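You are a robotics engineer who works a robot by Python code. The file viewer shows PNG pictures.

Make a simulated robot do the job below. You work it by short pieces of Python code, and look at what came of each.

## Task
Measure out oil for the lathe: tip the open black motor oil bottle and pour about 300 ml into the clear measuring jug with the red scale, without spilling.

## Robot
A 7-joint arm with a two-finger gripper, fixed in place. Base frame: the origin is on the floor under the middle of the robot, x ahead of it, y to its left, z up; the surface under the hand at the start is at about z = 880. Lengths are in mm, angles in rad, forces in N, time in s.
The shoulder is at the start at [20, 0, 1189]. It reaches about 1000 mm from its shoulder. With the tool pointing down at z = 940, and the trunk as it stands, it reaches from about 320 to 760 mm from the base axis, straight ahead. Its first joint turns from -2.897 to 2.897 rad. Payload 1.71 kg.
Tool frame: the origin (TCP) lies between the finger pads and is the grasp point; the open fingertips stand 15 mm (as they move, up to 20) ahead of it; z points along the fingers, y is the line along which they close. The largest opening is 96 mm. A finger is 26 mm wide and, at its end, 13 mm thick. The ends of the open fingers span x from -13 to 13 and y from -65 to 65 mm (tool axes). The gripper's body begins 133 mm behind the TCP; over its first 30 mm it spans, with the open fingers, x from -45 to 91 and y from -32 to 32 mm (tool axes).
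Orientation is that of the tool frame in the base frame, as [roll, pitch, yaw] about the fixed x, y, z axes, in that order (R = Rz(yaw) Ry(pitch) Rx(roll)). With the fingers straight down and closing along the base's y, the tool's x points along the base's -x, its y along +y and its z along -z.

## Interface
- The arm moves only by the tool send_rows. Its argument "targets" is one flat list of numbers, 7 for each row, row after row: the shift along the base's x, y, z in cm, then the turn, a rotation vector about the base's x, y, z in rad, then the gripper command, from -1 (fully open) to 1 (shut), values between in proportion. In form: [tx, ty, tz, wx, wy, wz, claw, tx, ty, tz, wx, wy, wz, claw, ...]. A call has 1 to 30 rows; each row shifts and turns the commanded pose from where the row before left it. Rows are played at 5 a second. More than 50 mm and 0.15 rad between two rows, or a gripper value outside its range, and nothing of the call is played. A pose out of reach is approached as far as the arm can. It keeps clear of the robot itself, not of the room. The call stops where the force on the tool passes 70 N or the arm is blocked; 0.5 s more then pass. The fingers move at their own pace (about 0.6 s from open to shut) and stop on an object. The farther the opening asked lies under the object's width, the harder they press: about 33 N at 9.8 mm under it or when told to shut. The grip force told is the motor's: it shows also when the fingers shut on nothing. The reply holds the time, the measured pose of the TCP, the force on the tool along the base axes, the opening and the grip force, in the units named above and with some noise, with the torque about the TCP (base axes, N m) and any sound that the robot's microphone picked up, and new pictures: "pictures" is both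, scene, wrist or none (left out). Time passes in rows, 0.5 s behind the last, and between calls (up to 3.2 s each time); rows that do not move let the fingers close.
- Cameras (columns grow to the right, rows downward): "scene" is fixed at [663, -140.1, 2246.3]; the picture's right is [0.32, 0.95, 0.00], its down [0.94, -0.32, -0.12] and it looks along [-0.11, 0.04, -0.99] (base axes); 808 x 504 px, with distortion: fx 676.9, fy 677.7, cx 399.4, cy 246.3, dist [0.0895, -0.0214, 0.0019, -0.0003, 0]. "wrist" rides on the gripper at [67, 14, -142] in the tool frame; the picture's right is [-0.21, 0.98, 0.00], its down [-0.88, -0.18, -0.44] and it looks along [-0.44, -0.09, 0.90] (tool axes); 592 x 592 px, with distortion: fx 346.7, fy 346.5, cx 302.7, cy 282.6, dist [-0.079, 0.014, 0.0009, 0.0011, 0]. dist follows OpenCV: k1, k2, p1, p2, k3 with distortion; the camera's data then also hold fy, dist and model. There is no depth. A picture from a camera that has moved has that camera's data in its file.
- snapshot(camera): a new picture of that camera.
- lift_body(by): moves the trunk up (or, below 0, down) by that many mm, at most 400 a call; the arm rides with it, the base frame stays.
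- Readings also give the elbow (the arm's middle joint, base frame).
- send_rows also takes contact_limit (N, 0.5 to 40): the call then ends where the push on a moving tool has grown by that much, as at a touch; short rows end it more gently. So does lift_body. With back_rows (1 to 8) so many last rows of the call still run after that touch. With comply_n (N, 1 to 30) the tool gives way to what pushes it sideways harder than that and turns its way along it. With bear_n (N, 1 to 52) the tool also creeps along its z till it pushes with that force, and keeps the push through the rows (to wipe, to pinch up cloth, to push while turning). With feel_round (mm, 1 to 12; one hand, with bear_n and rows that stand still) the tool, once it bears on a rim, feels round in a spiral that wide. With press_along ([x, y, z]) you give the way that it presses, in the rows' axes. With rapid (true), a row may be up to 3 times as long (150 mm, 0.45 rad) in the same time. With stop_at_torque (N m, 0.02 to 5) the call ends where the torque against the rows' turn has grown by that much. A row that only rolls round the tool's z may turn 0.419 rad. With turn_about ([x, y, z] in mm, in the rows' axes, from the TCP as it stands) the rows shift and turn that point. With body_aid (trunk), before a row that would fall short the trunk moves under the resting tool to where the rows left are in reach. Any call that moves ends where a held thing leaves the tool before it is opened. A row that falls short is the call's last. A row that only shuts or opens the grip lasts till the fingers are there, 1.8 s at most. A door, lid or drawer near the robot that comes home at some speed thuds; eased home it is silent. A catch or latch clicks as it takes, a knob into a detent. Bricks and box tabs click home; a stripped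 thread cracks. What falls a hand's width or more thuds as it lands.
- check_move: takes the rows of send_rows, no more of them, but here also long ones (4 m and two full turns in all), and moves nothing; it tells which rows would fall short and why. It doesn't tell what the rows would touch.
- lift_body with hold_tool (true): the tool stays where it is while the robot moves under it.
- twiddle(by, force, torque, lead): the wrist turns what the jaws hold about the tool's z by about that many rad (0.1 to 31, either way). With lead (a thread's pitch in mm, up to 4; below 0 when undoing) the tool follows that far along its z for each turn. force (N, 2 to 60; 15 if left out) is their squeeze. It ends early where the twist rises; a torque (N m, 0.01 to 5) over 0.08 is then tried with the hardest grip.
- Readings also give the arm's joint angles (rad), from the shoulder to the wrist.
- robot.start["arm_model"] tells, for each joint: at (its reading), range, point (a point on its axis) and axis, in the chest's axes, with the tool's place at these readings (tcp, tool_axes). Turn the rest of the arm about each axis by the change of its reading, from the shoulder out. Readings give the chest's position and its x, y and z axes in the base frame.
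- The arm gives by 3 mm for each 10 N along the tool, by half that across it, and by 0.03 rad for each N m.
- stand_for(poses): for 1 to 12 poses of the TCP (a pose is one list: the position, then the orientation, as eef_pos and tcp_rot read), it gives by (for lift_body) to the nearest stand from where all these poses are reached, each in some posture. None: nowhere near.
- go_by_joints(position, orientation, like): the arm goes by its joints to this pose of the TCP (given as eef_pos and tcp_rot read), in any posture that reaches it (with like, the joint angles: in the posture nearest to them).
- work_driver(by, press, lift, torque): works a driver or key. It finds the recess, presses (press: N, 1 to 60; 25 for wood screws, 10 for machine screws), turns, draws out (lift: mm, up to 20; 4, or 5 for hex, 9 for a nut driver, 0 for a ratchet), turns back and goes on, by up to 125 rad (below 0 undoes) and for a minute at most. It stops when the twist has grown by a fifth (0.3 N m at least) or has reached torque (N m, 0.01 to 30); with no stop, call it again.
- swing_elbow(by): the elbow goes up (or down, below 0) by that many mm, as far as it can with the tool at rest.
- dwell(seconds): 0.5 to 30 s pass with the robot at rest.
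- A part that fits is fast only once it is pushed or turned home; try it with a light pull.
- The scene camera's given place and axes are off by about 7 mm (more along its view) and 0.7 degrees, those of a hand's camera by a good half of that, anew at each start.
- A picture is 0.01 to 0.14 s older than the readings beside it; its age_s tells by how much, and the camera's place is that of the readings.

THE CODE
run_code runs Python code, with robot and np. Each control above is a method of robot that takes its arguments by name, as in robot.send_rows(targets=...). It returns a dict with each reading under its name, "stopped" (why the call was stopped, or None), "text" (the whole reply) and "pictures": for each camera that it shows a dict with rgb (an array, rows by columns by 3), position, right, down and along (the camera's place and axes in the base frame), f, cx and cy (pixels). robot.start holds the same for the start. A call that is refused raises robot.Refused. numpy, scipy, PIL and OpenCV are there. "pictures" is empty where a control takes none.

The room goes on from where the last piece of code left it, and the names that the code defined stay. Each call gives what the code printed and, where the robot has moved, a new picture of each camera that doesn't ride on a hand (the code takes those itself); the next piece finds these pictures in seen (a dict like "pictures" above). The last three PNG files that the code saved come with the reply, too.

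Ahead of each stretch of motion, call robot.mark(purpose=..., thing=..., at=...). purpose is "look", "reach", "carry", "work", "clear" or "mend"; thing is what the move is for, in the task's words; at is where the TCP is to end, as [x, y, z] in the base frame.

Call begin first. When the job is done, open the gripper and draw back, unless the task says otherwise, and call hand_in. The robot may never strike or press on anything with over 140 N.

Request:
begin()

```text
The code runs in /workdir/runs/start0.
t: 0.0
eef_pos: [558.3, -75.3, 1305.8]
tcp_rot: [3.14, -0.003, 3.141]
contact_force: [-0.4, -0.3, 0.0]
ft_torque: [-0.01, 0.02, 0.03]
gripper_width: 96.0
grip_force: 0.0
joint angles: [0.028, 0.367, -0.175, 1.264, 0.066, 1.503, -0.195]
elbow: [200.3, -12.7, 1553.8]
trunk travel left (down, up): [-269.0, 117.0]
chest position: [19.3, -0.2, 1189.1]
chest axes: [[0.9999, -0.0002, -0.0167], [0.0002, 1.0, 0.0], [0.0167, 0.0, 0.9999]]
at 0 s; pictures: scene
```

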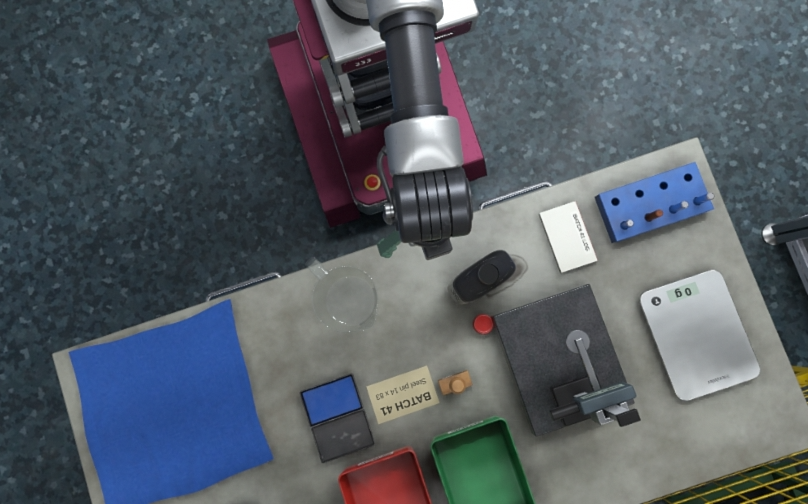

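```python
from PIL import Image
import cv2
print(robot.start.keys())
print(robot.start['arm_model'])
s=robot.snapshot(camera='scene'); w=robot.snapshot(camera='wrist')
print(s['text']); 
S0=s['pictures']['scene']; W0=w['pictures']['wrist']
print({k:v for k,v in S0.items() if k!='rgb'});print({k:v for k,v in W0.items() if k!='rgb'})
Image.fromarray(S0['rgb']).crop((280,200,560,380)).resize((1400,900),Image.BICUBIC).save('s0.png')
Image.fromarray(W0['rgb']).resize((1184,1184),Image.BICUBIC).save('w0.png')
```

```text
dict_keys(['stopped', 'text', 't', 'eef_pos', 'tcp_rot', 'contact_force', 'ft_torque', 'gripper_width', 'grip_force', 'joint angles', 'elbow', 'trunk travel left (down, up)', 'chest position', 'chest axes', 'pictures', 'arm_model'])
{'at': [0.02723, 0.36634, -0.17523, 1.26327, 0.06632, 1.50238, -0.19548], 'range': [[-2.86234, 2.86234], [-1.46608, 2.05949], [-2.56563, 2.56563], [0.03491, 2.56563], [-2.86234, 2.86234], [-2.00713, 2.00713], [-3.00197, 3.00197]], 'point': [[3.0, 0.0, -168.9], [0.2, 0.0, 0.5], [41.5, -1.2, 113.9], [173.5, -11.6, 365.6], [281.2, -30.5, 400.1], [506.2, -74.8, 391.5], [508.5, -74.7, 321.6]], 'axis': [[0.0167, 0.0, -0.9999], [0.0273, 0.9996, 0.0005], [0.3425, -0.0098, 0.9395], [0.1906, 0.9799, -0.0593], [0.9805, -0.193, -0.0372], [0.1934, 0.9811, 0.0069], [0.032, 0.0007, -0.9995]], 'slides': [False, False, False, False, False, False, False], 'tcp': [514.4, -74.6, 134.7], 'tool_axes': [[-0.9995, -0.0008, -0.032], [-0.0008, 1.0, 0.0007], [0.032, 0.0007, -0.9995]]}
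taken
{'position': array([ 663. , -140.1, 2246.3]), 'right': array([0.3185, 0.9479, 0.    ]), 'down': array([ 0.9414, -0.3164, -0.1166]), 'along': array([-0.1106,  0.0372, -0.9932]), 'f': 676.9, 'cx': 399.4, 'cy': 246.3, 'fy': 677.7, 'dist': array([ 0.0895, -0.0214,  0.0019, -0.0003,  0.    ]), 'model': 'radial', 'age_s': 0.042}
{'position': array([ 490.8,  -61.9, 1447.7]), 'right': array([0.2061, 0.9786, 0.0012]), 'down': array([ 0.8768, -0.1852,  0.4437]), 'along': array([ 0.4345, -0.0903, -0.8961]), 'f': 346.7, 'cx': 302.7, 'cy': 282.6, 'fy': 346.5, 'dist': array([-0.079 ,  0.014 ,  0.0009,  0.0011,  0.    ]), 'model': 'radial', 'age_s': 0.022}
at 0 s; pictures: s0.png, w0.png
```

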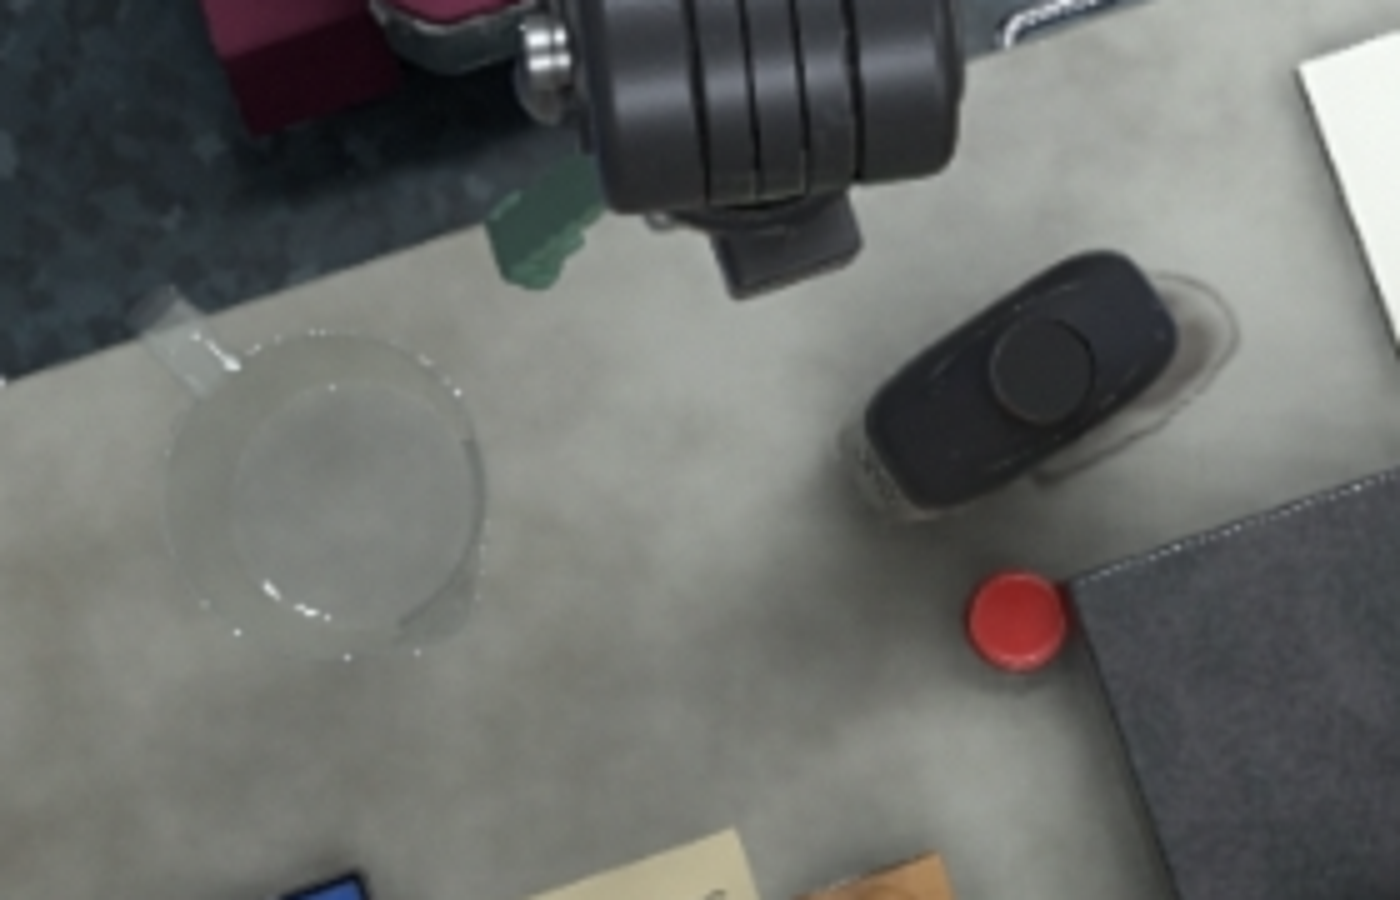

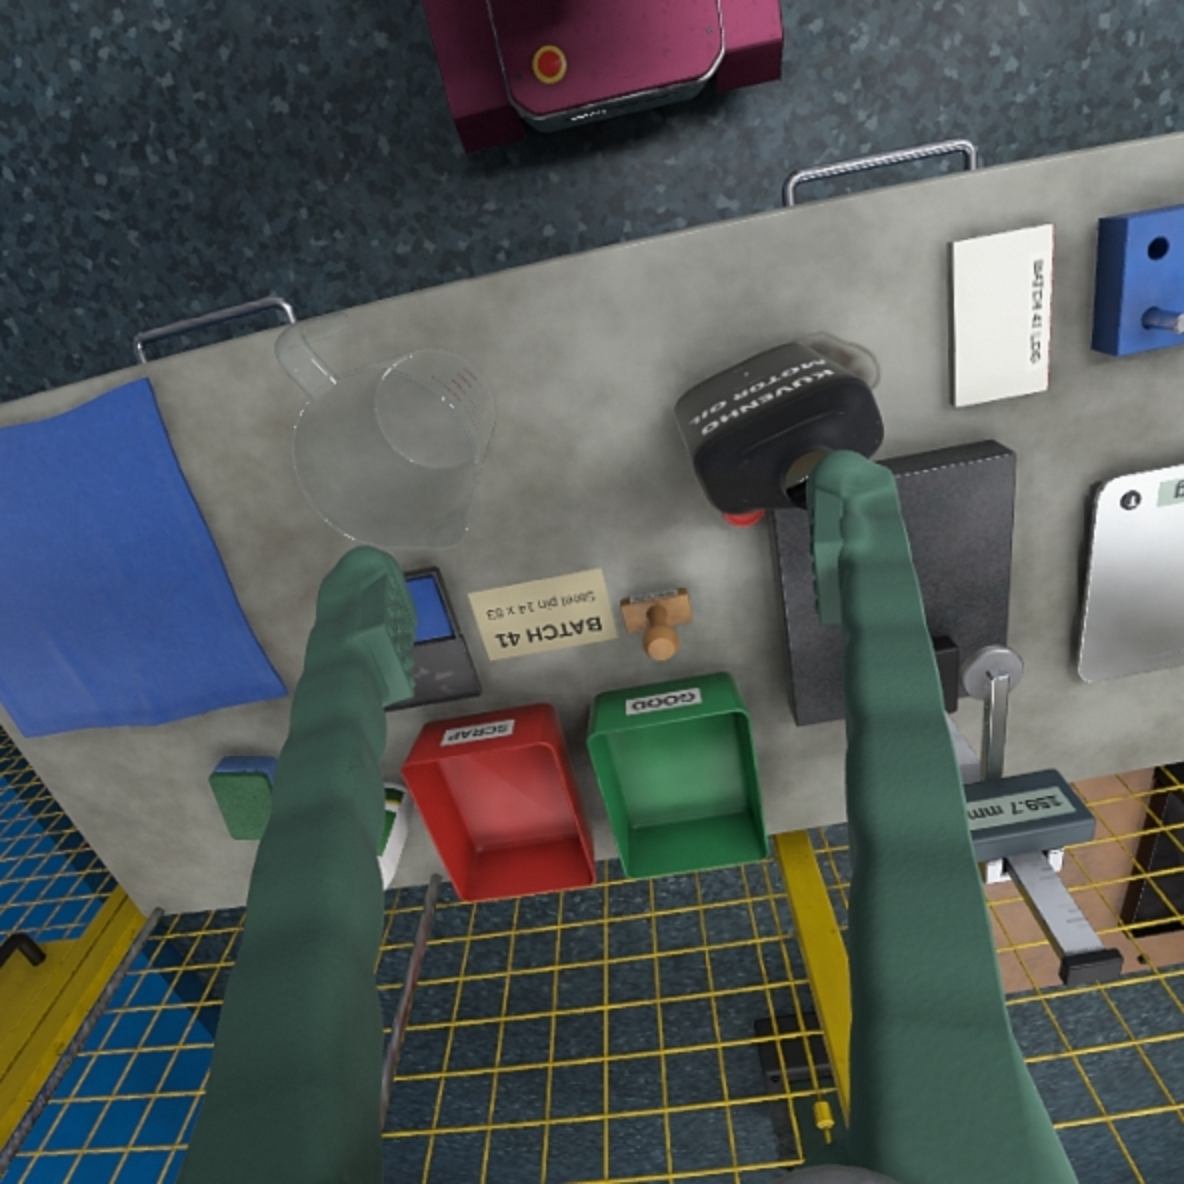

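```python
from scipy.spatial.transform import Rotation as Rot
def avg(cam,n=6):
    ps=[robot.snapshot(camera=cam)['pictures'][cam] for i in range(n)]
    P=dict(ps[0]); P['rgb']=np.mean([p['rgb'].astype(float) for p in ps],0)
    for k in ['position','right','down','along']: P[k]=np.mean([p[k] for p in ps],0)
    return P
def KK(P): return np.array([[P['f'],0,P['cx']],[0,P['fy'],P['cy']],[0,0,1.]])
def RR(P): return np.array([P['right'],P['down'],P['along']])
def ray(P,u,v):
    n=cv2.undistortPoints(np.array([[[u,v]]],float),KK(P),np.array(P['dist'],float))[0,0]
    d=RR(P).T@np.array([n[0],n[1],1]); return d/np.linalg.norm(d)
def onz(P,u,v,z):
    d=ray(P,u,v); return P['position']+d*(z-P['position'][2])/d[2]
def proj(P,X):
    X=np.atleast_2d(np.array(X,float)); c=(X-P['position'])@RR(P).T
    return cv2.projectPoints(c,np.zeros(3),np.zeros(3),KK(P),np.array(P['dist'],float))[0][:,0]
def tri(*obs):
    A=np.zeros((3,3));b=np.zeros(3)
    for P,u,v in obs:
        d=ray(P,u,v);M=np.eye(3)-np.outer(d,d);A+=M;b+=M@P['position']
    X=np.linalg.solve(A,b); return X,[np.round(proj(P,X)[0]-[u,v],1) for P,u,v in obs]
def crop(P,box,sc,name,lo=0,hi=255,gam=1,curves=()):
    x0,y0,x1,y1=box
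    a=np.clip((P['rgb'][y0:y1,x0:x1].astype(float)-lo)/(hi-lo),0,1)**gam*255
    a=np.clip(cv2.resize(a,None,fx=sc,fy=sc,interpolation=cv2.INTER_CUBIC),0,255).astype(np.uint8).copy()
    for C,col in curves:
        q=(proj(P,C)-[x0,y0]+0.5)*sc-0.5
        for p in q: cv2.circle(a,(int(round(p[0])),int(round(p[1]))),1,col,-1)
    Image.fromarray(a).save(name)
def un(box,sc,x,y): return ((x+.5)/sc-.5+box[0],(y+.5)/sc-.5+box[1])
S0=avg('scene',8);W0=avg('wrist',8)
crop(S0,(295,245,395,345),10,'a.png',80,180)
crop(W0,(125,150,265,290),8,'b.png',80,180)
crop(S0,(435,235,545,345),10,'c.png',10,160,0.6)
```

```text
at 0 s; pictures: a.png, b.png, c.png
```

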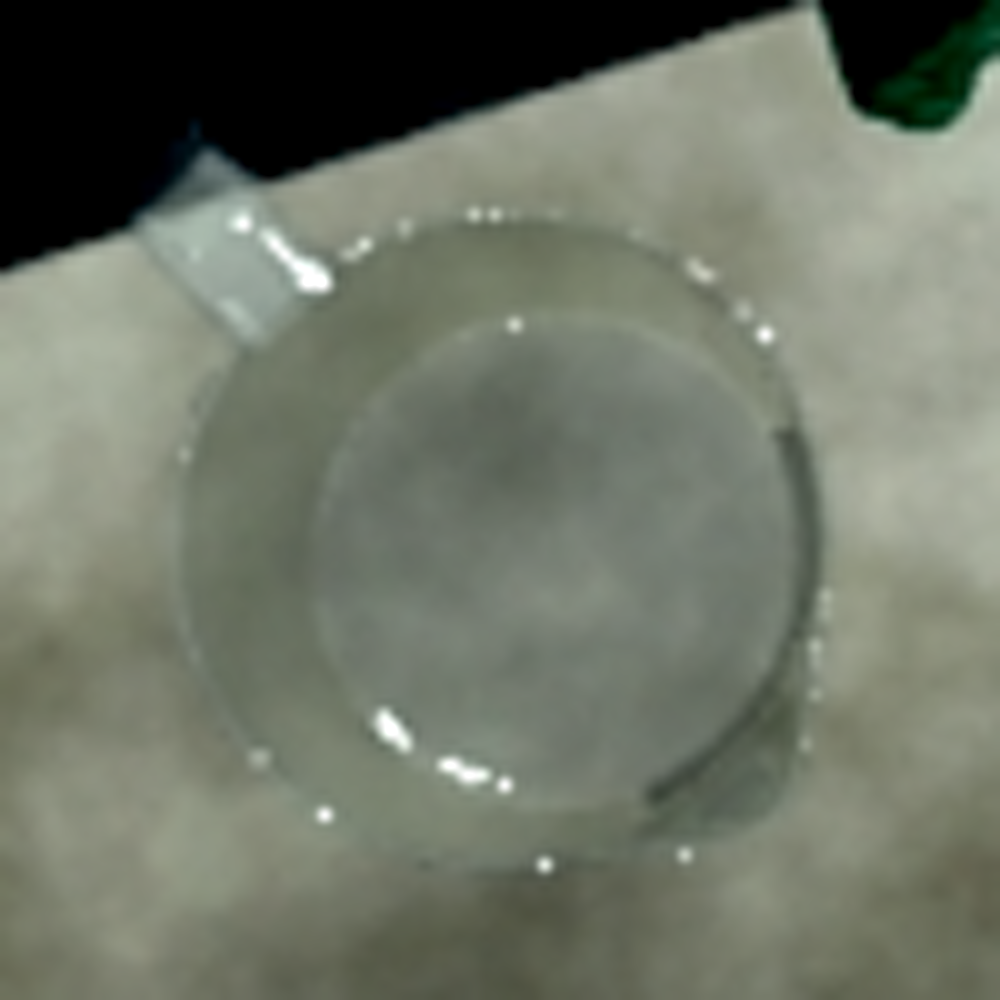

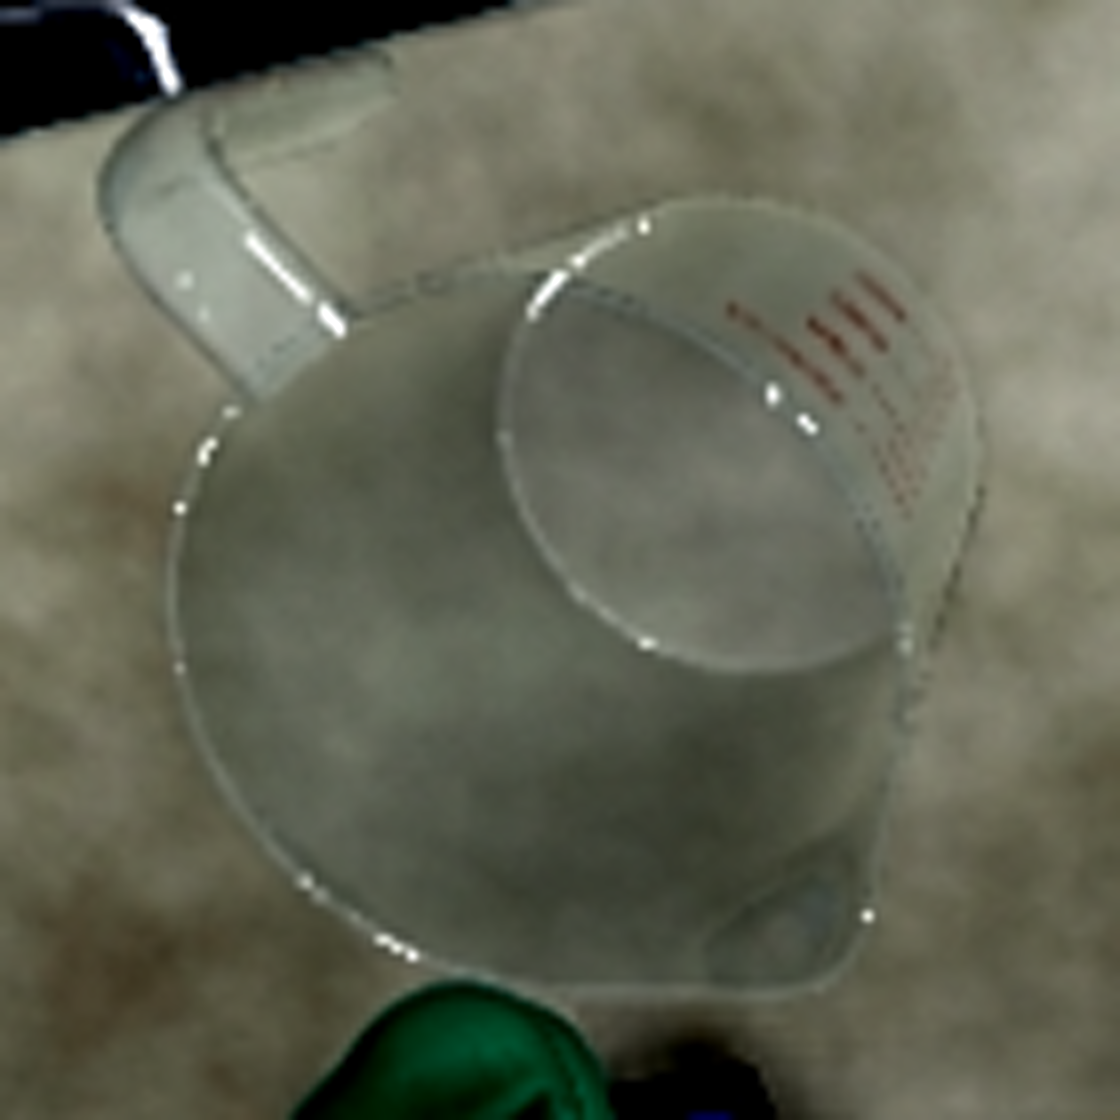

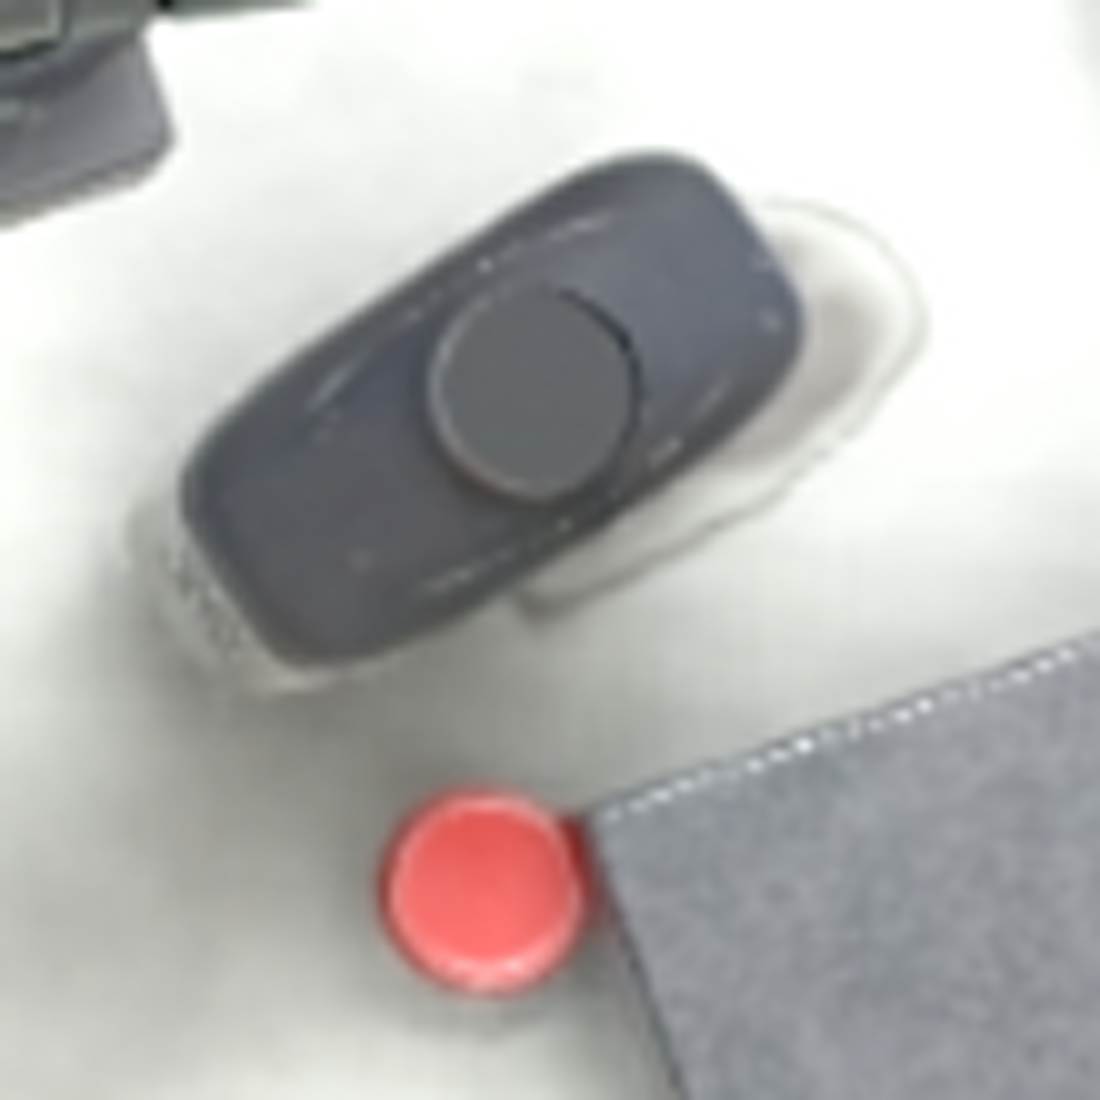

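```python
crop(W0,(325,155,455,285),8,'a.png',10,160,0.6)
crop(W0,(180,80,592,400),3,'b.png')
crop(S0,(280,170,680,480),3,'c.png')
```

```text
at 0 s; pictures: a.png, b.png, c.png
```

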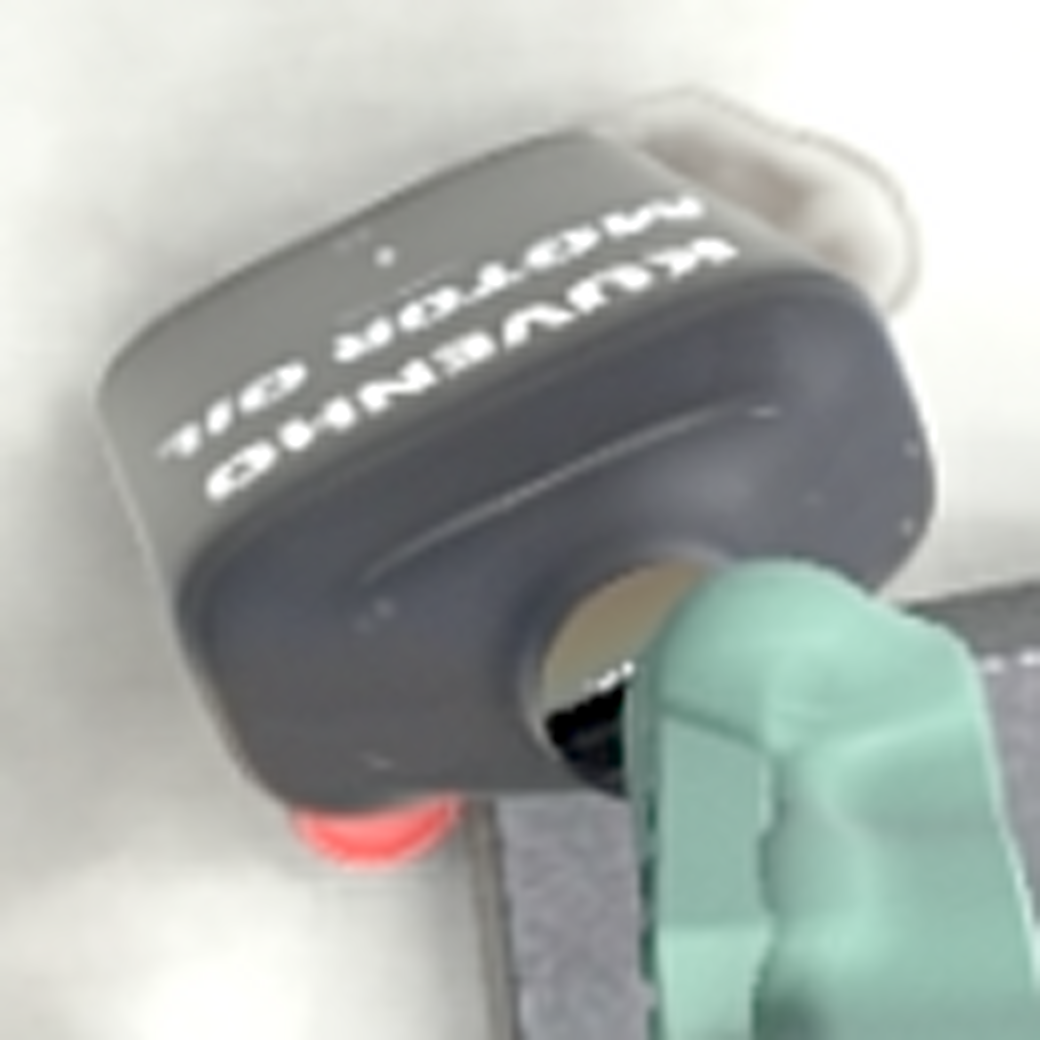

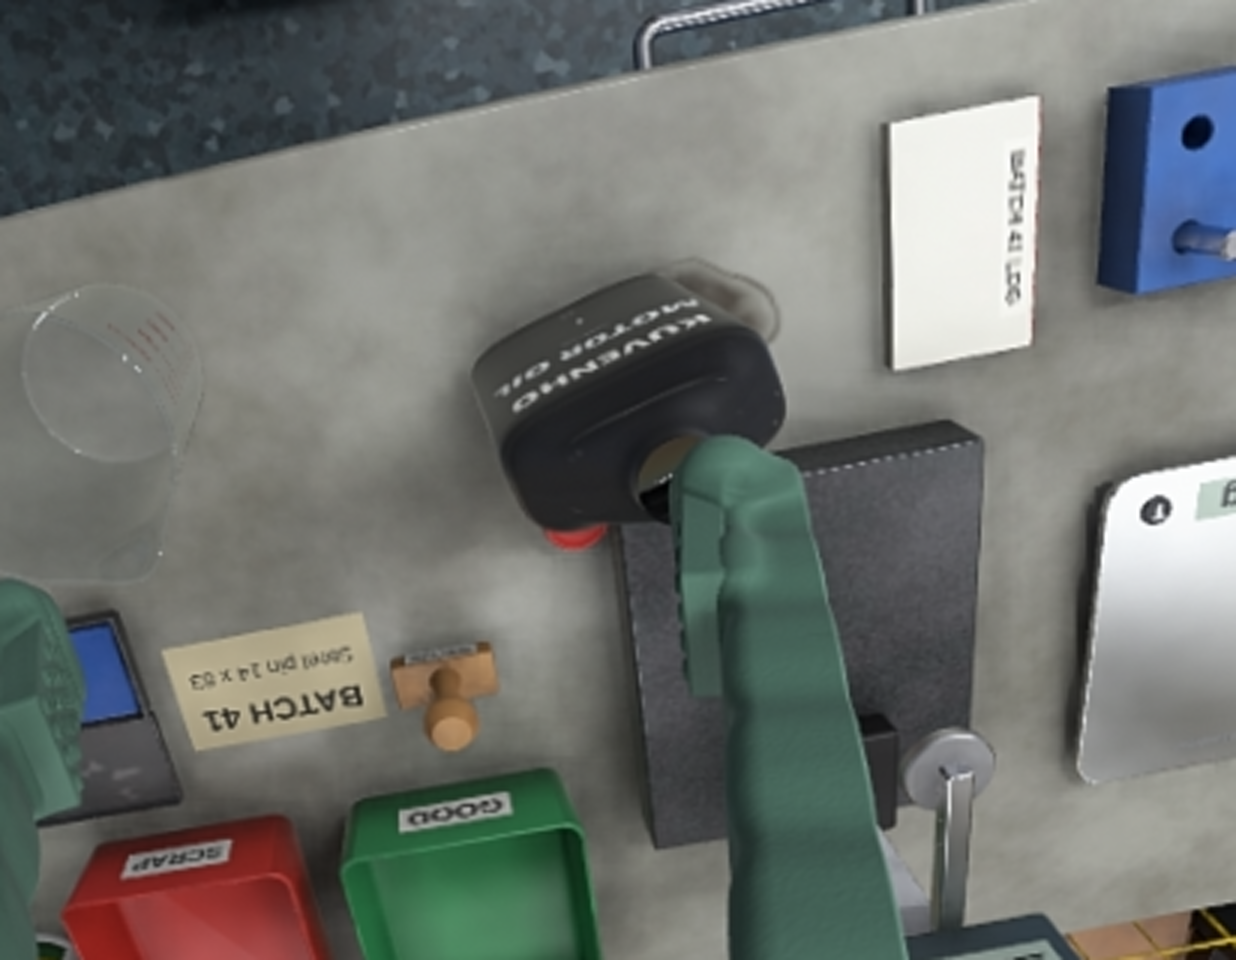

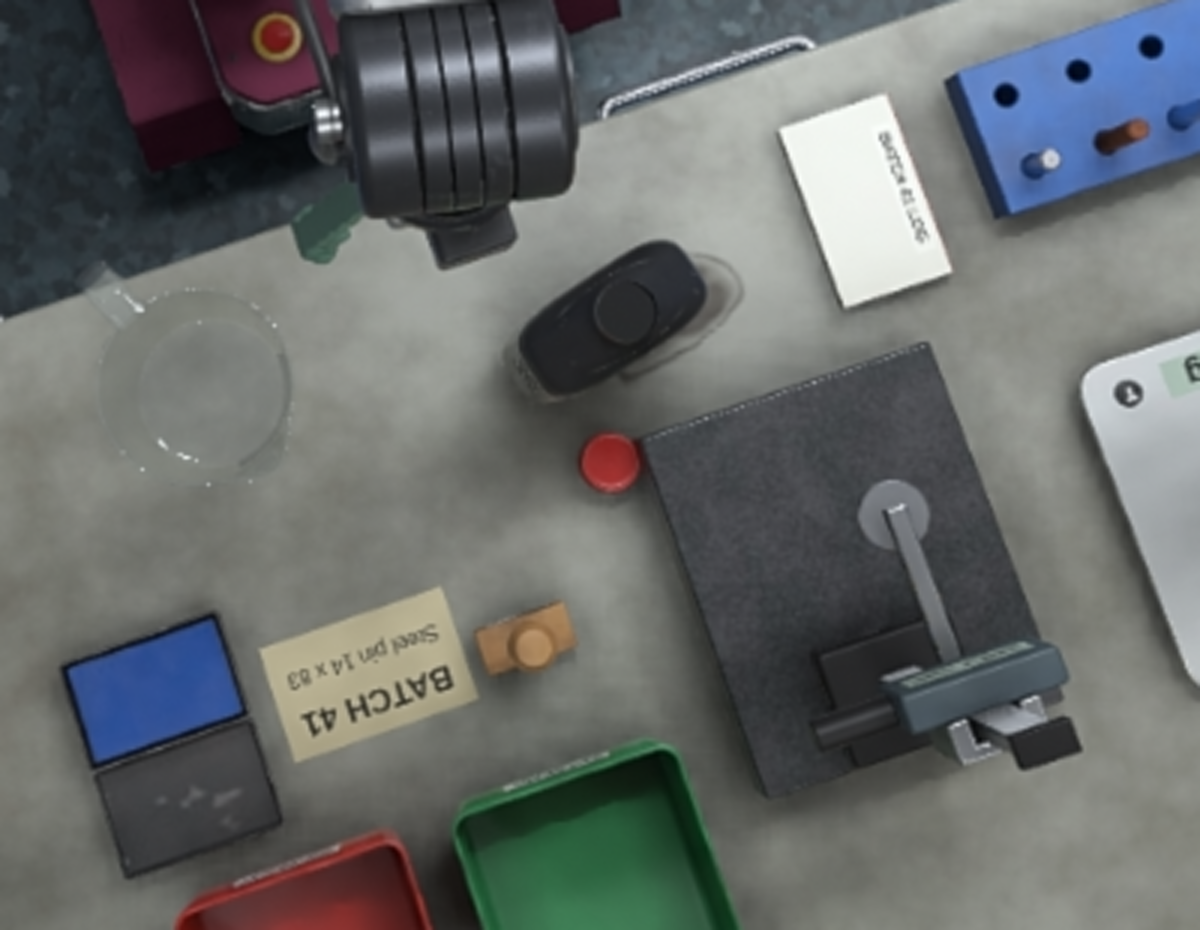

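```python
from scipy.optimize import least_squares
bw=(180,80,592,400); bs=(280,170,680,480)
pairs=[((162,651),(260,650),880.5),((361,612),(441,586),880.5),((385,716),(478,700),880.5),((195,751),(296,762),880.5),
((889,124),(779,130),None),((1040,96),(886,94),None),((1031,344),(952,272),None),((895,370),(845,308),None),
((983,439),(928,343),None),((1197,132),(1006,95),None),((1155,510),(1128,393),None),((657,849),(769,798),None),((452,733),(533,648),None)]
PP=[(un(bw,3,*a),un(bs,3,*b),z) for a,b,z in pairs]
PP+=[((147/2-.25,378/2-.25),(231,299.5),None),((287/2-.25,695/2-.25),(272,459.5),None)]
for a,b,z in PP:
    print(np.round(onz(W0,*a,880)),np.round(onz(S0,*b,880)),np.round(tri((W0,*a),(S0,*b))[0]))
def adj(P,p):
    Q=dict(P); R=Rot.from_rotvec(p[3:6]).as_matrix(); Q['position']=P['position']+p[:3]
    for k in ['right','down','along']: Q[k]=R@P[k]
    return Q
def res(p):
    Wn=adj(W0,p[:6]);Sn=adj(S0,p[6:12]);r=list(p[:3]/2.3)+list(p[3:6]/0.004)+list(p[6:9]/[4,4,8])+list(p[9:12]/0.007)
    for i,(a,b,z) in enumerate(PP):
        X=p[12+3*i:15+3*i]
        r+=list((proj(Wn,X)[0]-a)/.5)+list((proj(Sn,X)[0]-b)/.5)
        if z: r.append((X[2]-p[-1])/.3)
    r.append((p[-1]-880)/4)
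    return np.array(r)
p0=np.r_[np.zeros(12),np.concatenate([onz(W0,*a,880) for a,b,z in PP]),880]
o=least_squares(res,p0,x_scale='jac');print(o.cost,np.round(o.x[:12],4));print(np.round(o.x[12:-1].reshape(-1,3)),o.x[-1])
Wa=adj(W0,o.x[:6]);Sa=adj(S0,o.x[6:12]);sadj=o.x[6:12]
def fitc(obs,x0,zfix=None):
    def r(p):
        z=p[2] if zfix is None else zfix
        return [np.linalg.norm(onz(P,*uv,z)[:2]-p[:2])-p[3] for P,uv in obs]
    o=least_squares(r,x0);return np.round(o.x,1),np.round(o.fun,1)
b1=(295,245);b2=(125,150)
rim=[(Sa,un(b1,10,*p)) for p in [(183,455),(405,228),(485,213),(700,268),(766,333),(325,815),(258,757),(545,865),(180,560)]]+[(Wa,un(b2,8,*p)) for p in [(232,411),(180,507),(179,667),(304,881),(410,953),(773,394),(807,423),(600,287),(420,290),(880,550)]]
print(fitc(rim,[560,-220,1020,58]))
bot=[(Sa,un(b1,10,*p)) for p in [(315,560),(550,312),(550,808),(380,388),(720,380)]]+[(Wa,un(b2,8,*p)) for p in [(500,420),(720,198),(982,440),(760,672),(580,598),(900,272),(575,260)]]
print(fitc(bot,[560,-220,880,50]),fitc(bot,[560,-220,880,50],882))
b3=(435,235);b4=(325,155)
m=[(Sa,un(b3,10,*p)) for p in [(428,390),(535,282),(642,390),(535,502),(460,468),(612,315)]]+[(Wa,un(b4,8,*p)) for p in [(530,690),(560,612),(620,565),(690,550),(555,760),(610,795)]]
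print(fitc(m,[620,0,1100,18]))
```

```text
[ 768. -252.  880.] [ 754. -239.  880.] [ 750. -238.  918.]
[ 767. -124.  880.] [ 753. -113.  880.] [ 749. -117.  919.]
[ 843. -125.  880.] [ 829. -114.  880.] [ 825. -118.  912.]
[ 844. -252.  880.] [ 829. -239.  880.] [ 823. -239.  915.]
[550. 197. 880.] [537. 203. 880.] [544. 193. 901.]
[551. 276. 880.] [537. 280. 880.] [544. 270. 896.]
[681. 277. 880.] [664. 279. 880.] [668. 266. 907.]
[681. 199. 880.] [664. 203. 880.] [668. 190. 911.]
[732. 251. 880.] [704. 247. 880.] [705. 226. 935.]
[582. 361. 880.] [563. 355. 880.] [571. 338. 918.]
[799. 361. 880.] [776. 360. 880.] [777. 342. 914.]
[990.  38. 880.] [947.  45. 880.] [934.  32. 944.]
[865. -85. 880.] [810. -69. 880.] [798. -77. 983.]
[ 515. -458.  880.] [ 505. -442.  880.] [ 511. -433.  917.]
[ 843. -471.  880.] [ 826. -455.  880.] [ 822. -447.  914.]
3.960383242302399 [-5.3380e-01  3.7750e-01 -1.5348e+00  1.7000e-03  1.6000e-03 -2.0000e-04
  1.6147e+00 -1.1417e+00  6.5458e+00 -5.8000e-03 -5.8000e-03  7.0000e-04]
[[ 764. -249.  883.]
 [ 763. -122.  883.]
 [ 839. -123.  883.]
 [ 839. -249.  883.]
 [ 547.  191.  894.]
 [ 547.  267.  896.]
 [ 673.  267.  897.]
 [ 673.  192.  896.]
 [ 712.  228.  923.]
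 [ 575.  334.  917.]
 [ 784.  344.  904.]
 [ 949.   32.  923.]
 [ 811.  -81.  958.]
 [ 514. -453.  884.]
 [ 836. -464.  885.]] 883.0057975758265
(array([ 593. , -225.5, 1027. ,   59. ]), array([ 0.8, -0.5, -0.7,  0.6,  0.5, -0. , -0.1,  0.3, -0.6, -0.3,  0.5,
        0. , -0.1, -0.1, -0.5,  0.1,  1.2, -0.2, -0.8]))
(array([ 593.3, -225.9,  883.2,   49.5]), array([ 0.3,  0.9, -0.3,  1.5, -1.2, -0.1, -0.2,  0.8, -0.1,  0.1,  0.2,
       -1.8])) (array([ 593.4, -226.2,  911.2,   49.6]), array([ 0.1,  1. , -0.5,  1.5, -1.1,  0. , -0.4,  0.7,  0.1,  0.2,  0.1,
       -1.8]))
(array([ 635.1,   25.4, 1088.7,   18.3]), array([ 0.6,  0.5, -0.4,  0.8,  0.7,  0.1, -0.3, -0.5, -0.4,  0.1, -0.5,
       -0.6]))
at 0 s; pictures: none, as the robot has not moved
```

```python
outl=[(180,490),(230,410),(330,335),(480,232),(590,168),(660,152),(720,180),(765,245),(803,320),(780,385),(680,468),(510,592),(400,645),(320,668),(270,645),(215,570)]
for z in (1020,1040):
    Q=np.array([onz(Sa,*un(b3,10,*p),z)[:2] for p in outl])
    def r(p):
        c,s=np.cos(p[2]),np.sin(p[2]);d=Q-p[:2];u=d@[c,s];v=d@[-s,c]
        return ((abs(u/p[3])**p[5]+abs(v/p[4])**p[5])**(1/p[5])-1)*np.hypot(u,v)
    o=least_squares(r,[635,25,1.8,55,27,4]);print(z,np.round(o.x,3),np.round(o.fun,1))
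print('base near edge',[np.round(onz(Wa,*un(b4,8,*p),886)) for p in [(100,400),(125,350),(220,280),(350,210),(480,152),(570,130)]])
print('cap',onz(Sa,*un(b3,10,485,890),900))
print('edge',onz(Sa,300,270.5,882),onz(Sa,560,183,882))
print('gauge top',tri((Wa,1092/2,970/2),(Sa,*un(bs,3,1046,742))))
print('gauge disc',tri((Wa,*un(bw,3,948,770)),(Sa,*un(bs,3,894,514))))
print('handle',tri((Wa,*un(b2,8,170,150)),(Sa,*un(b1,10,160,170))))
print('spout',tri((Wa,*un(b2,8,850,965)),(Sa,*un(b1,10,775,810))))
# scale marks
def oncone(P,u,v,far=False,c=np.array([593.2,-225.7]),z0=883,z1=1027,r0=49.5,r1=59):
    d=ray(P,u,v);o=P['position'];k=(r1-r0)/(z1-z0);R0=r0+k*(o[2]-z0);e=o[:2]-c
    t=np.sort(np.roots([d[:2]@d[:2]-(k*d[2])**2,2*(e@d[:2]-R0*k*d[2]),e@e-R0**2]).real)
    X=o+d*t[1 if far else 0];return np.round(X,1),round(np.degrees(np.arctan2(*(X[:2]-c)[::-1])))
for p in [(885,297),(862,320),(835,345),(790,352),(930,400),(890,470)]: print(oncone(Wa,*un(b2,8,*p)))
```

```text
1020 [633.939  26.372   1.832  58.474  27.963   4.04 ] [ 0.5 -0.2 -0.5  0.1  0.3 -0.   0.1 -0.3  0.   0.2 -0.4  1.3 -0.9 -0.1
 -0.1 -0. ]
1040 [634.437  23.652   1.832  57.526  27.509   4.04 ] [ 0.5 -0.2 -0.5  0.1  0.3 -0.   0.1 -0.3  0.   0.2 -0.4  1.3 -0.9 -0.1
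 -0.1 -0. ]
base near edge [array([634., -33., 886.]), array([624., -26., 886.]), array([614.,  -5., 886.]), array([606.,  22., 886.]), array([600.,  49., 886.]), array([599.,  67., 886.])]
cap [720.11872434   9.61379326 900.        ]
edge [ 502.51566071 -304.51399639  882.        ] [500.95002024 254.99134797 882.        ]
gauge top (array([ 901.48401034,  129.79965787, 1220.23906969]), [array([ 0.5, -0.1]), array([-0.3,  0.1])])
gauge disc (array([ 790.05245393,  129.90744627, 1087.33917035]), [array([ 0.3, -0.1]), array([-0.2,  0.1])])
handle (array([ 506.93429682, -266.98557406,  998.70968486]), [array([-0.2, -0.1]), array([0.1, 0.1])])
spout (array([ 655.49828265, -194.13896504, 1024.26583045]), [array([-0.4, -0.1]), array([0.4, 0. ])])
(array([ 567. , -181.4,  912.8]), 121)
(array([ 565.8, -179.8,  942.9]), 121)
(array([ 564.3, -178.4,  973.4]), 121)
(array([ 559.7, -179.4,  999.5]), 126)
(array([ 583.9, -173.6,  934.7]), 100)
(array([ 582.4, -169.8,  996.4]), 101)
at 0 s; pictures: none, as the robot has not moved
```

```python
def pose(r): return np.array(r['eef_pos'],float),Rot.from_euler('xyz',r['tcp_rot']).as_matrix()
p_,R_=pose(robot.start)
camp=R_.T@(W0['position']-p_); camR=RR(W0)@R_
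print(camp,camR)
def toolx(u,v,x):
    d=R_.T@ray(W0,u,v);return np.round(camp+d*(x-camp[0])/d[0])
print('left inner',[toolx(u/2,v/2,-10) for u,v in [(413,620),(413,695),(385,712),(383,760),(378,850),(381,1000),(381,1180)]])
print('right inner',[toolx(u/2,v/2,-10) for u,v in [(808,510),(820,620),(845,628),(847,720),(850,850),(885,1000),(932,1130)]])
print('left outer',[toolx(u/2,v/2,10) for u,v in [(320,600),(290,720),(255,860),(220,1020),(185,1180)]])
print('right outer',[toolx(u/2,v/2,10) for u,v in [(895,490),(920,610),(955,750),(985,930),(1075,1180)]])
crop(W0,(60,200,560,592),2,'a.png',0,180,0.8)
rs=[robot.snapshot(camera='wrist') for i in range(3)]
print(rs[0].keys())
```

```text
[  67.93332528   13.58565047 -141.67538042] [[-2.05515468e-01  9.78723626e-01 -2.57786944e-04]
 [-8.75574561e-01 -1.83969248e-01 -4.46622294e-01]
 [-4.37239781e-01 -9.14674556e-02  8.94647768e-01]]
left inner [array([-10., -52.,   7.]), array([-10., -44., -26.]), array([-10., -49., -30.]), array([-10., -45., -45.]), array([-10., -39., -67.]), array([-10., -31., -92.]), array([ -10.,  -26., -111.])]
right inner [array([-10.,  52.,  28.]), array([-10.,  41., -24.]), array([-10.,  44., -29.]), array([-10.,  37., -54.]), array([-10.,  30., -79.]), array([-10.,  28., -99.]), array([ -10.,   28., -111.])]
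left outer [array([ 10., -61., -14.]), array([ 10., -49., -57.]), array([ 10., -42., -85.]), array([  10.,  -36., -105.]), array([  10.,  -33., -118.])]
right outer [array([ 10.,  60., -14.]), array([ 10.,  48., -57.]), array([ 10.,  41., -84.]), array([  10.,   34., -105.]), array([  10.,   32., -123.])]
dict_keys(['stopped', 'text', 'taken', 'pictures'])
at 0 s; pictures: a.png
```

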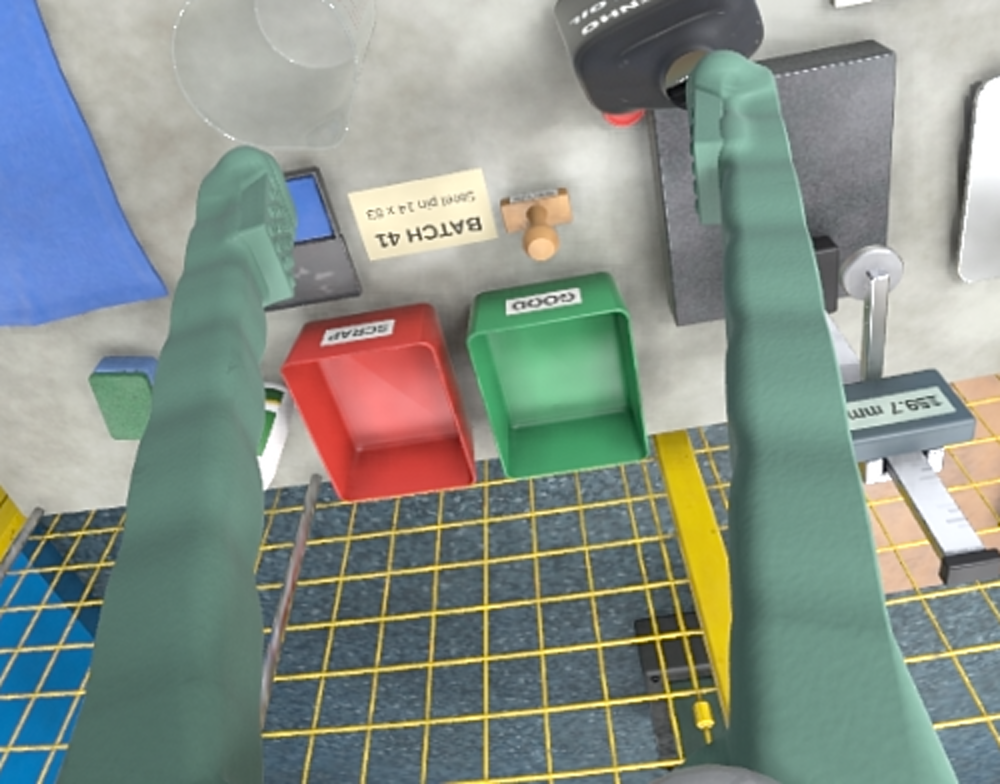

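```python
print('pad R',[toolx(60+u/2,200+v/2,13) for u,v in [(690,113),(700,222),(722,222),(726,320),(730,450),(728,700)]])
print('pad L',[toolx(60+u/2,200+v/2,13) for u,v in [(262,228),(290,292),(266,305),(262,360),(258,450),(262,700)]])
camp=np.array([67,14,-142.])
def Rgrasp(yaw,beta):
    z=np.array([np.cos(yaw)*np.cos(beta),np.sin(yaw)*np.cos(beta),-np.sin(beta)]);y=np.array([-np.sin(yaw),np.cos(yaw),0]);return np.c_[np.cross(y,z),y,z]
def rv(v): return Rot.from_rotvec(v).as_matrix()
def vcam(p,R):
    Q=dict(W0);Q['position']=p+R@camp;A=camR@R.T;Q['right'],Q['down'],Q['along']=A;Q['rgb']=np.full((592,592,3),255.);return Q
def circ(c,z,r,n=120):
    t=np.linspace(0,2*np.pi,n);return np.c_[c[0]+r*np.cos(t),c[1]+r*np.sin(t),np.full(n,z)]
def rows_of(poses,p,R,g):
    out=[]
    for i,(q,Q) in enumerate(poses):
        out+=list((q-p)/10)+list(Rot.from_matrix(Q@R.T).as_rotvec())+[g[i] if hasattr(g,'__len__') else g];p,R=q,Q
    return [float(x) for x in out]
D=np.radians
JC=np.array([593.2,-225.7]);BC=np.array([634.3,25.]);yaw0=1.832-np.pi
ims=[]
for beta in (8,15):
    yaw=D(-35);th=D(80);h=np.array([np.cos(yaw),np.sin(yaw),0]);m_=np.array([np.sin(yaw),-np.cos(yaw),0])
    T=rv(h*th);R=T@Rgrasp(yaw,D(beta));lip=np.r_[JC,1055]-15*m_
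    p=lip-T@(np.array([0,0,105])+17*m_-10*h)
    V=vcam(p,R)
    cs=[(circ(JC,1027,59),(0,0,255)),(circ(JC,922,52),(200,150,0)),(circ(JC,883,49),(0,0,255)),(np.linspace(lip,lip-[0,0,150],50),(255,0,0))]
    t=np.linspace(0,2*np.pi,150)
    for zz in (-40,0,30,55): cs.append((p+(np.outer(58*np.sign(np.cos(t))*abs(np.cos(t))**.5-10,h)+np.outer(27.7*np.sign(np.sin(t))*abs(np.sin(t))**.5,m_)+[0,0,zz])@T.T,(0,0,0)))
    crop(V,(0,0,592,592),1,'t.png',curves=cs);ims.append(np.array(Image.open('t.png')))
    Rg=Rgrasp(yaw0,D(beta))
    print(beta,p,robot.check_move(targets=rows_of([(np.array([610,115,1035.]),Rg),(np.array([636.6,15.3,983]),Rg),(np.array([636.6,15.3,1030]),Rg),(p,R),(p,rv(h*D(20))@R)],p_,R_,-1))['text'])
Image.fromarray(np.hstack(ims)).save('t.png')
```

```text
pad R [array([ 13.,  41., -24.]), array([ 13.,  33., -60.]), array([ 13.,  35., -60.]), array([ 13.,  30., -80.]), array([ 13.,  25., -97.]), array([  13.,   19., -118.])]
pad L [array([ 13., -38., -38.]), array([ 13., -27., -59.]), array([ 13., -31., -61.]), array([ 13., -28., -74.]), array([ 13., -24., -89.]), array([  13.,  -16., -115.])]
8 [ 670.99894029 -132.02606645 1053.50867315] every row is in reach
15 [ 670.99894029 -132.02606645 1053.50867315] every row is in reach
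at 0 s; pictures: scene, t.png
```

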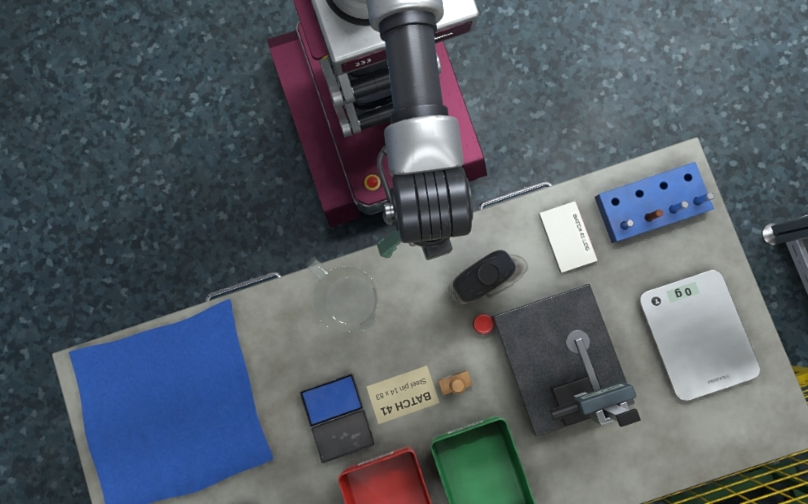

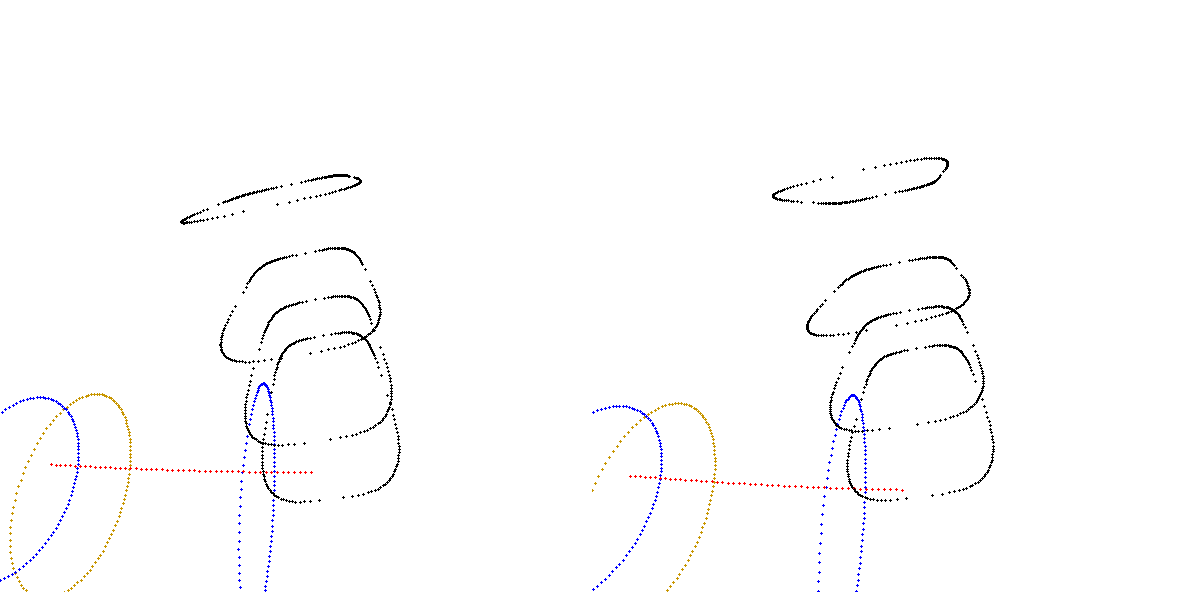

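```python
from scipy.spatial.transform import Slerp
from math import comb
def ss(t): t=np.clip(t,0,1); return t*t*(3-2*t)
def bez(P,t): n=len(P)-1; return sum(comb(n,i)*t**i*(1-t)**(n-i)*np.array(P[i],float) for i in range(n+1))
def sl(A,B,t): return rv(Rot.from_matrix(B@A.T).as_rotvec()*t)@A
print('pin',tri((Wa,*un(bw,3,1230,243)),(Sa,*un(bs,3,1050,160))))
beta=D(15);Rg=Rgrasp(yaw0,beta);h0=np.array([np.cos(yaw0),np.sin(yaw0),0])
pre=np.r_[BC,1035]-100*h0
N=20
path=[(bez([p_,[575,90,1280],pre-45*h0+[0,0,70],pre],ss(i/N)),sl(R_,Rg,ss(i/N))) for i in range(1,N+1)]
rows=rows_of(path,p_,R_,-1)
c=robot.check_move(targets=rows)['text'];print(c,np.abs(np.reshape(rows,(-1,7))).max(0))
if 'every row is in reach' in c:
    robot.mark(purpose='reach',thing='open black motor oil bottle',at=[636,19,988])
    r=robot.send_rows(targets=rows,pictures='wrist');print(r['text']);cmd=path[-1]
    W1=avg('wrist',4);crop(W1,(0,0,592,592),2,'a.png',0,230,0.75)
```

```text
pin (array([624.97520724, 335.73177313, 945.18963531]), [array([ 0.1, -0. ]), array([-0., -0.])])
every row is in reach [0.40743418 2.34326544 2.52569461 0.06374016 0.08278783 0.08270062
 1.        ]
t: 5.2
eef_pos: [606.0, 122.7, 1034.3]
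tcp_rot: [-3.141, 1.311, 1.833]
contact_force: [0.2, 0.3, 0.3]
ft_torque: [-0.01, 0.01, -0.02]
gripper_width: 96.0
grip_force: 0.0
joint angles: [-0.979, 1.192, -0.642, 1.36, -0.658, 1.281, 2.26]
elbow: [253.4, 305.0, 1308.6]
joints allow a turn about the tool's z of: [1.745, -5.411]
trunk travel left (down, up): [-269.0, 117.0]
chest position: [19.3, -0.1, 1189.1]
chest axes: [[0.9999, -0.0001, -0.0167], [0.0001, 1.0, -0.0001], [0.0167, 0.0001, 0.9999]]
at 5 s; pictures: scene, a.png
```

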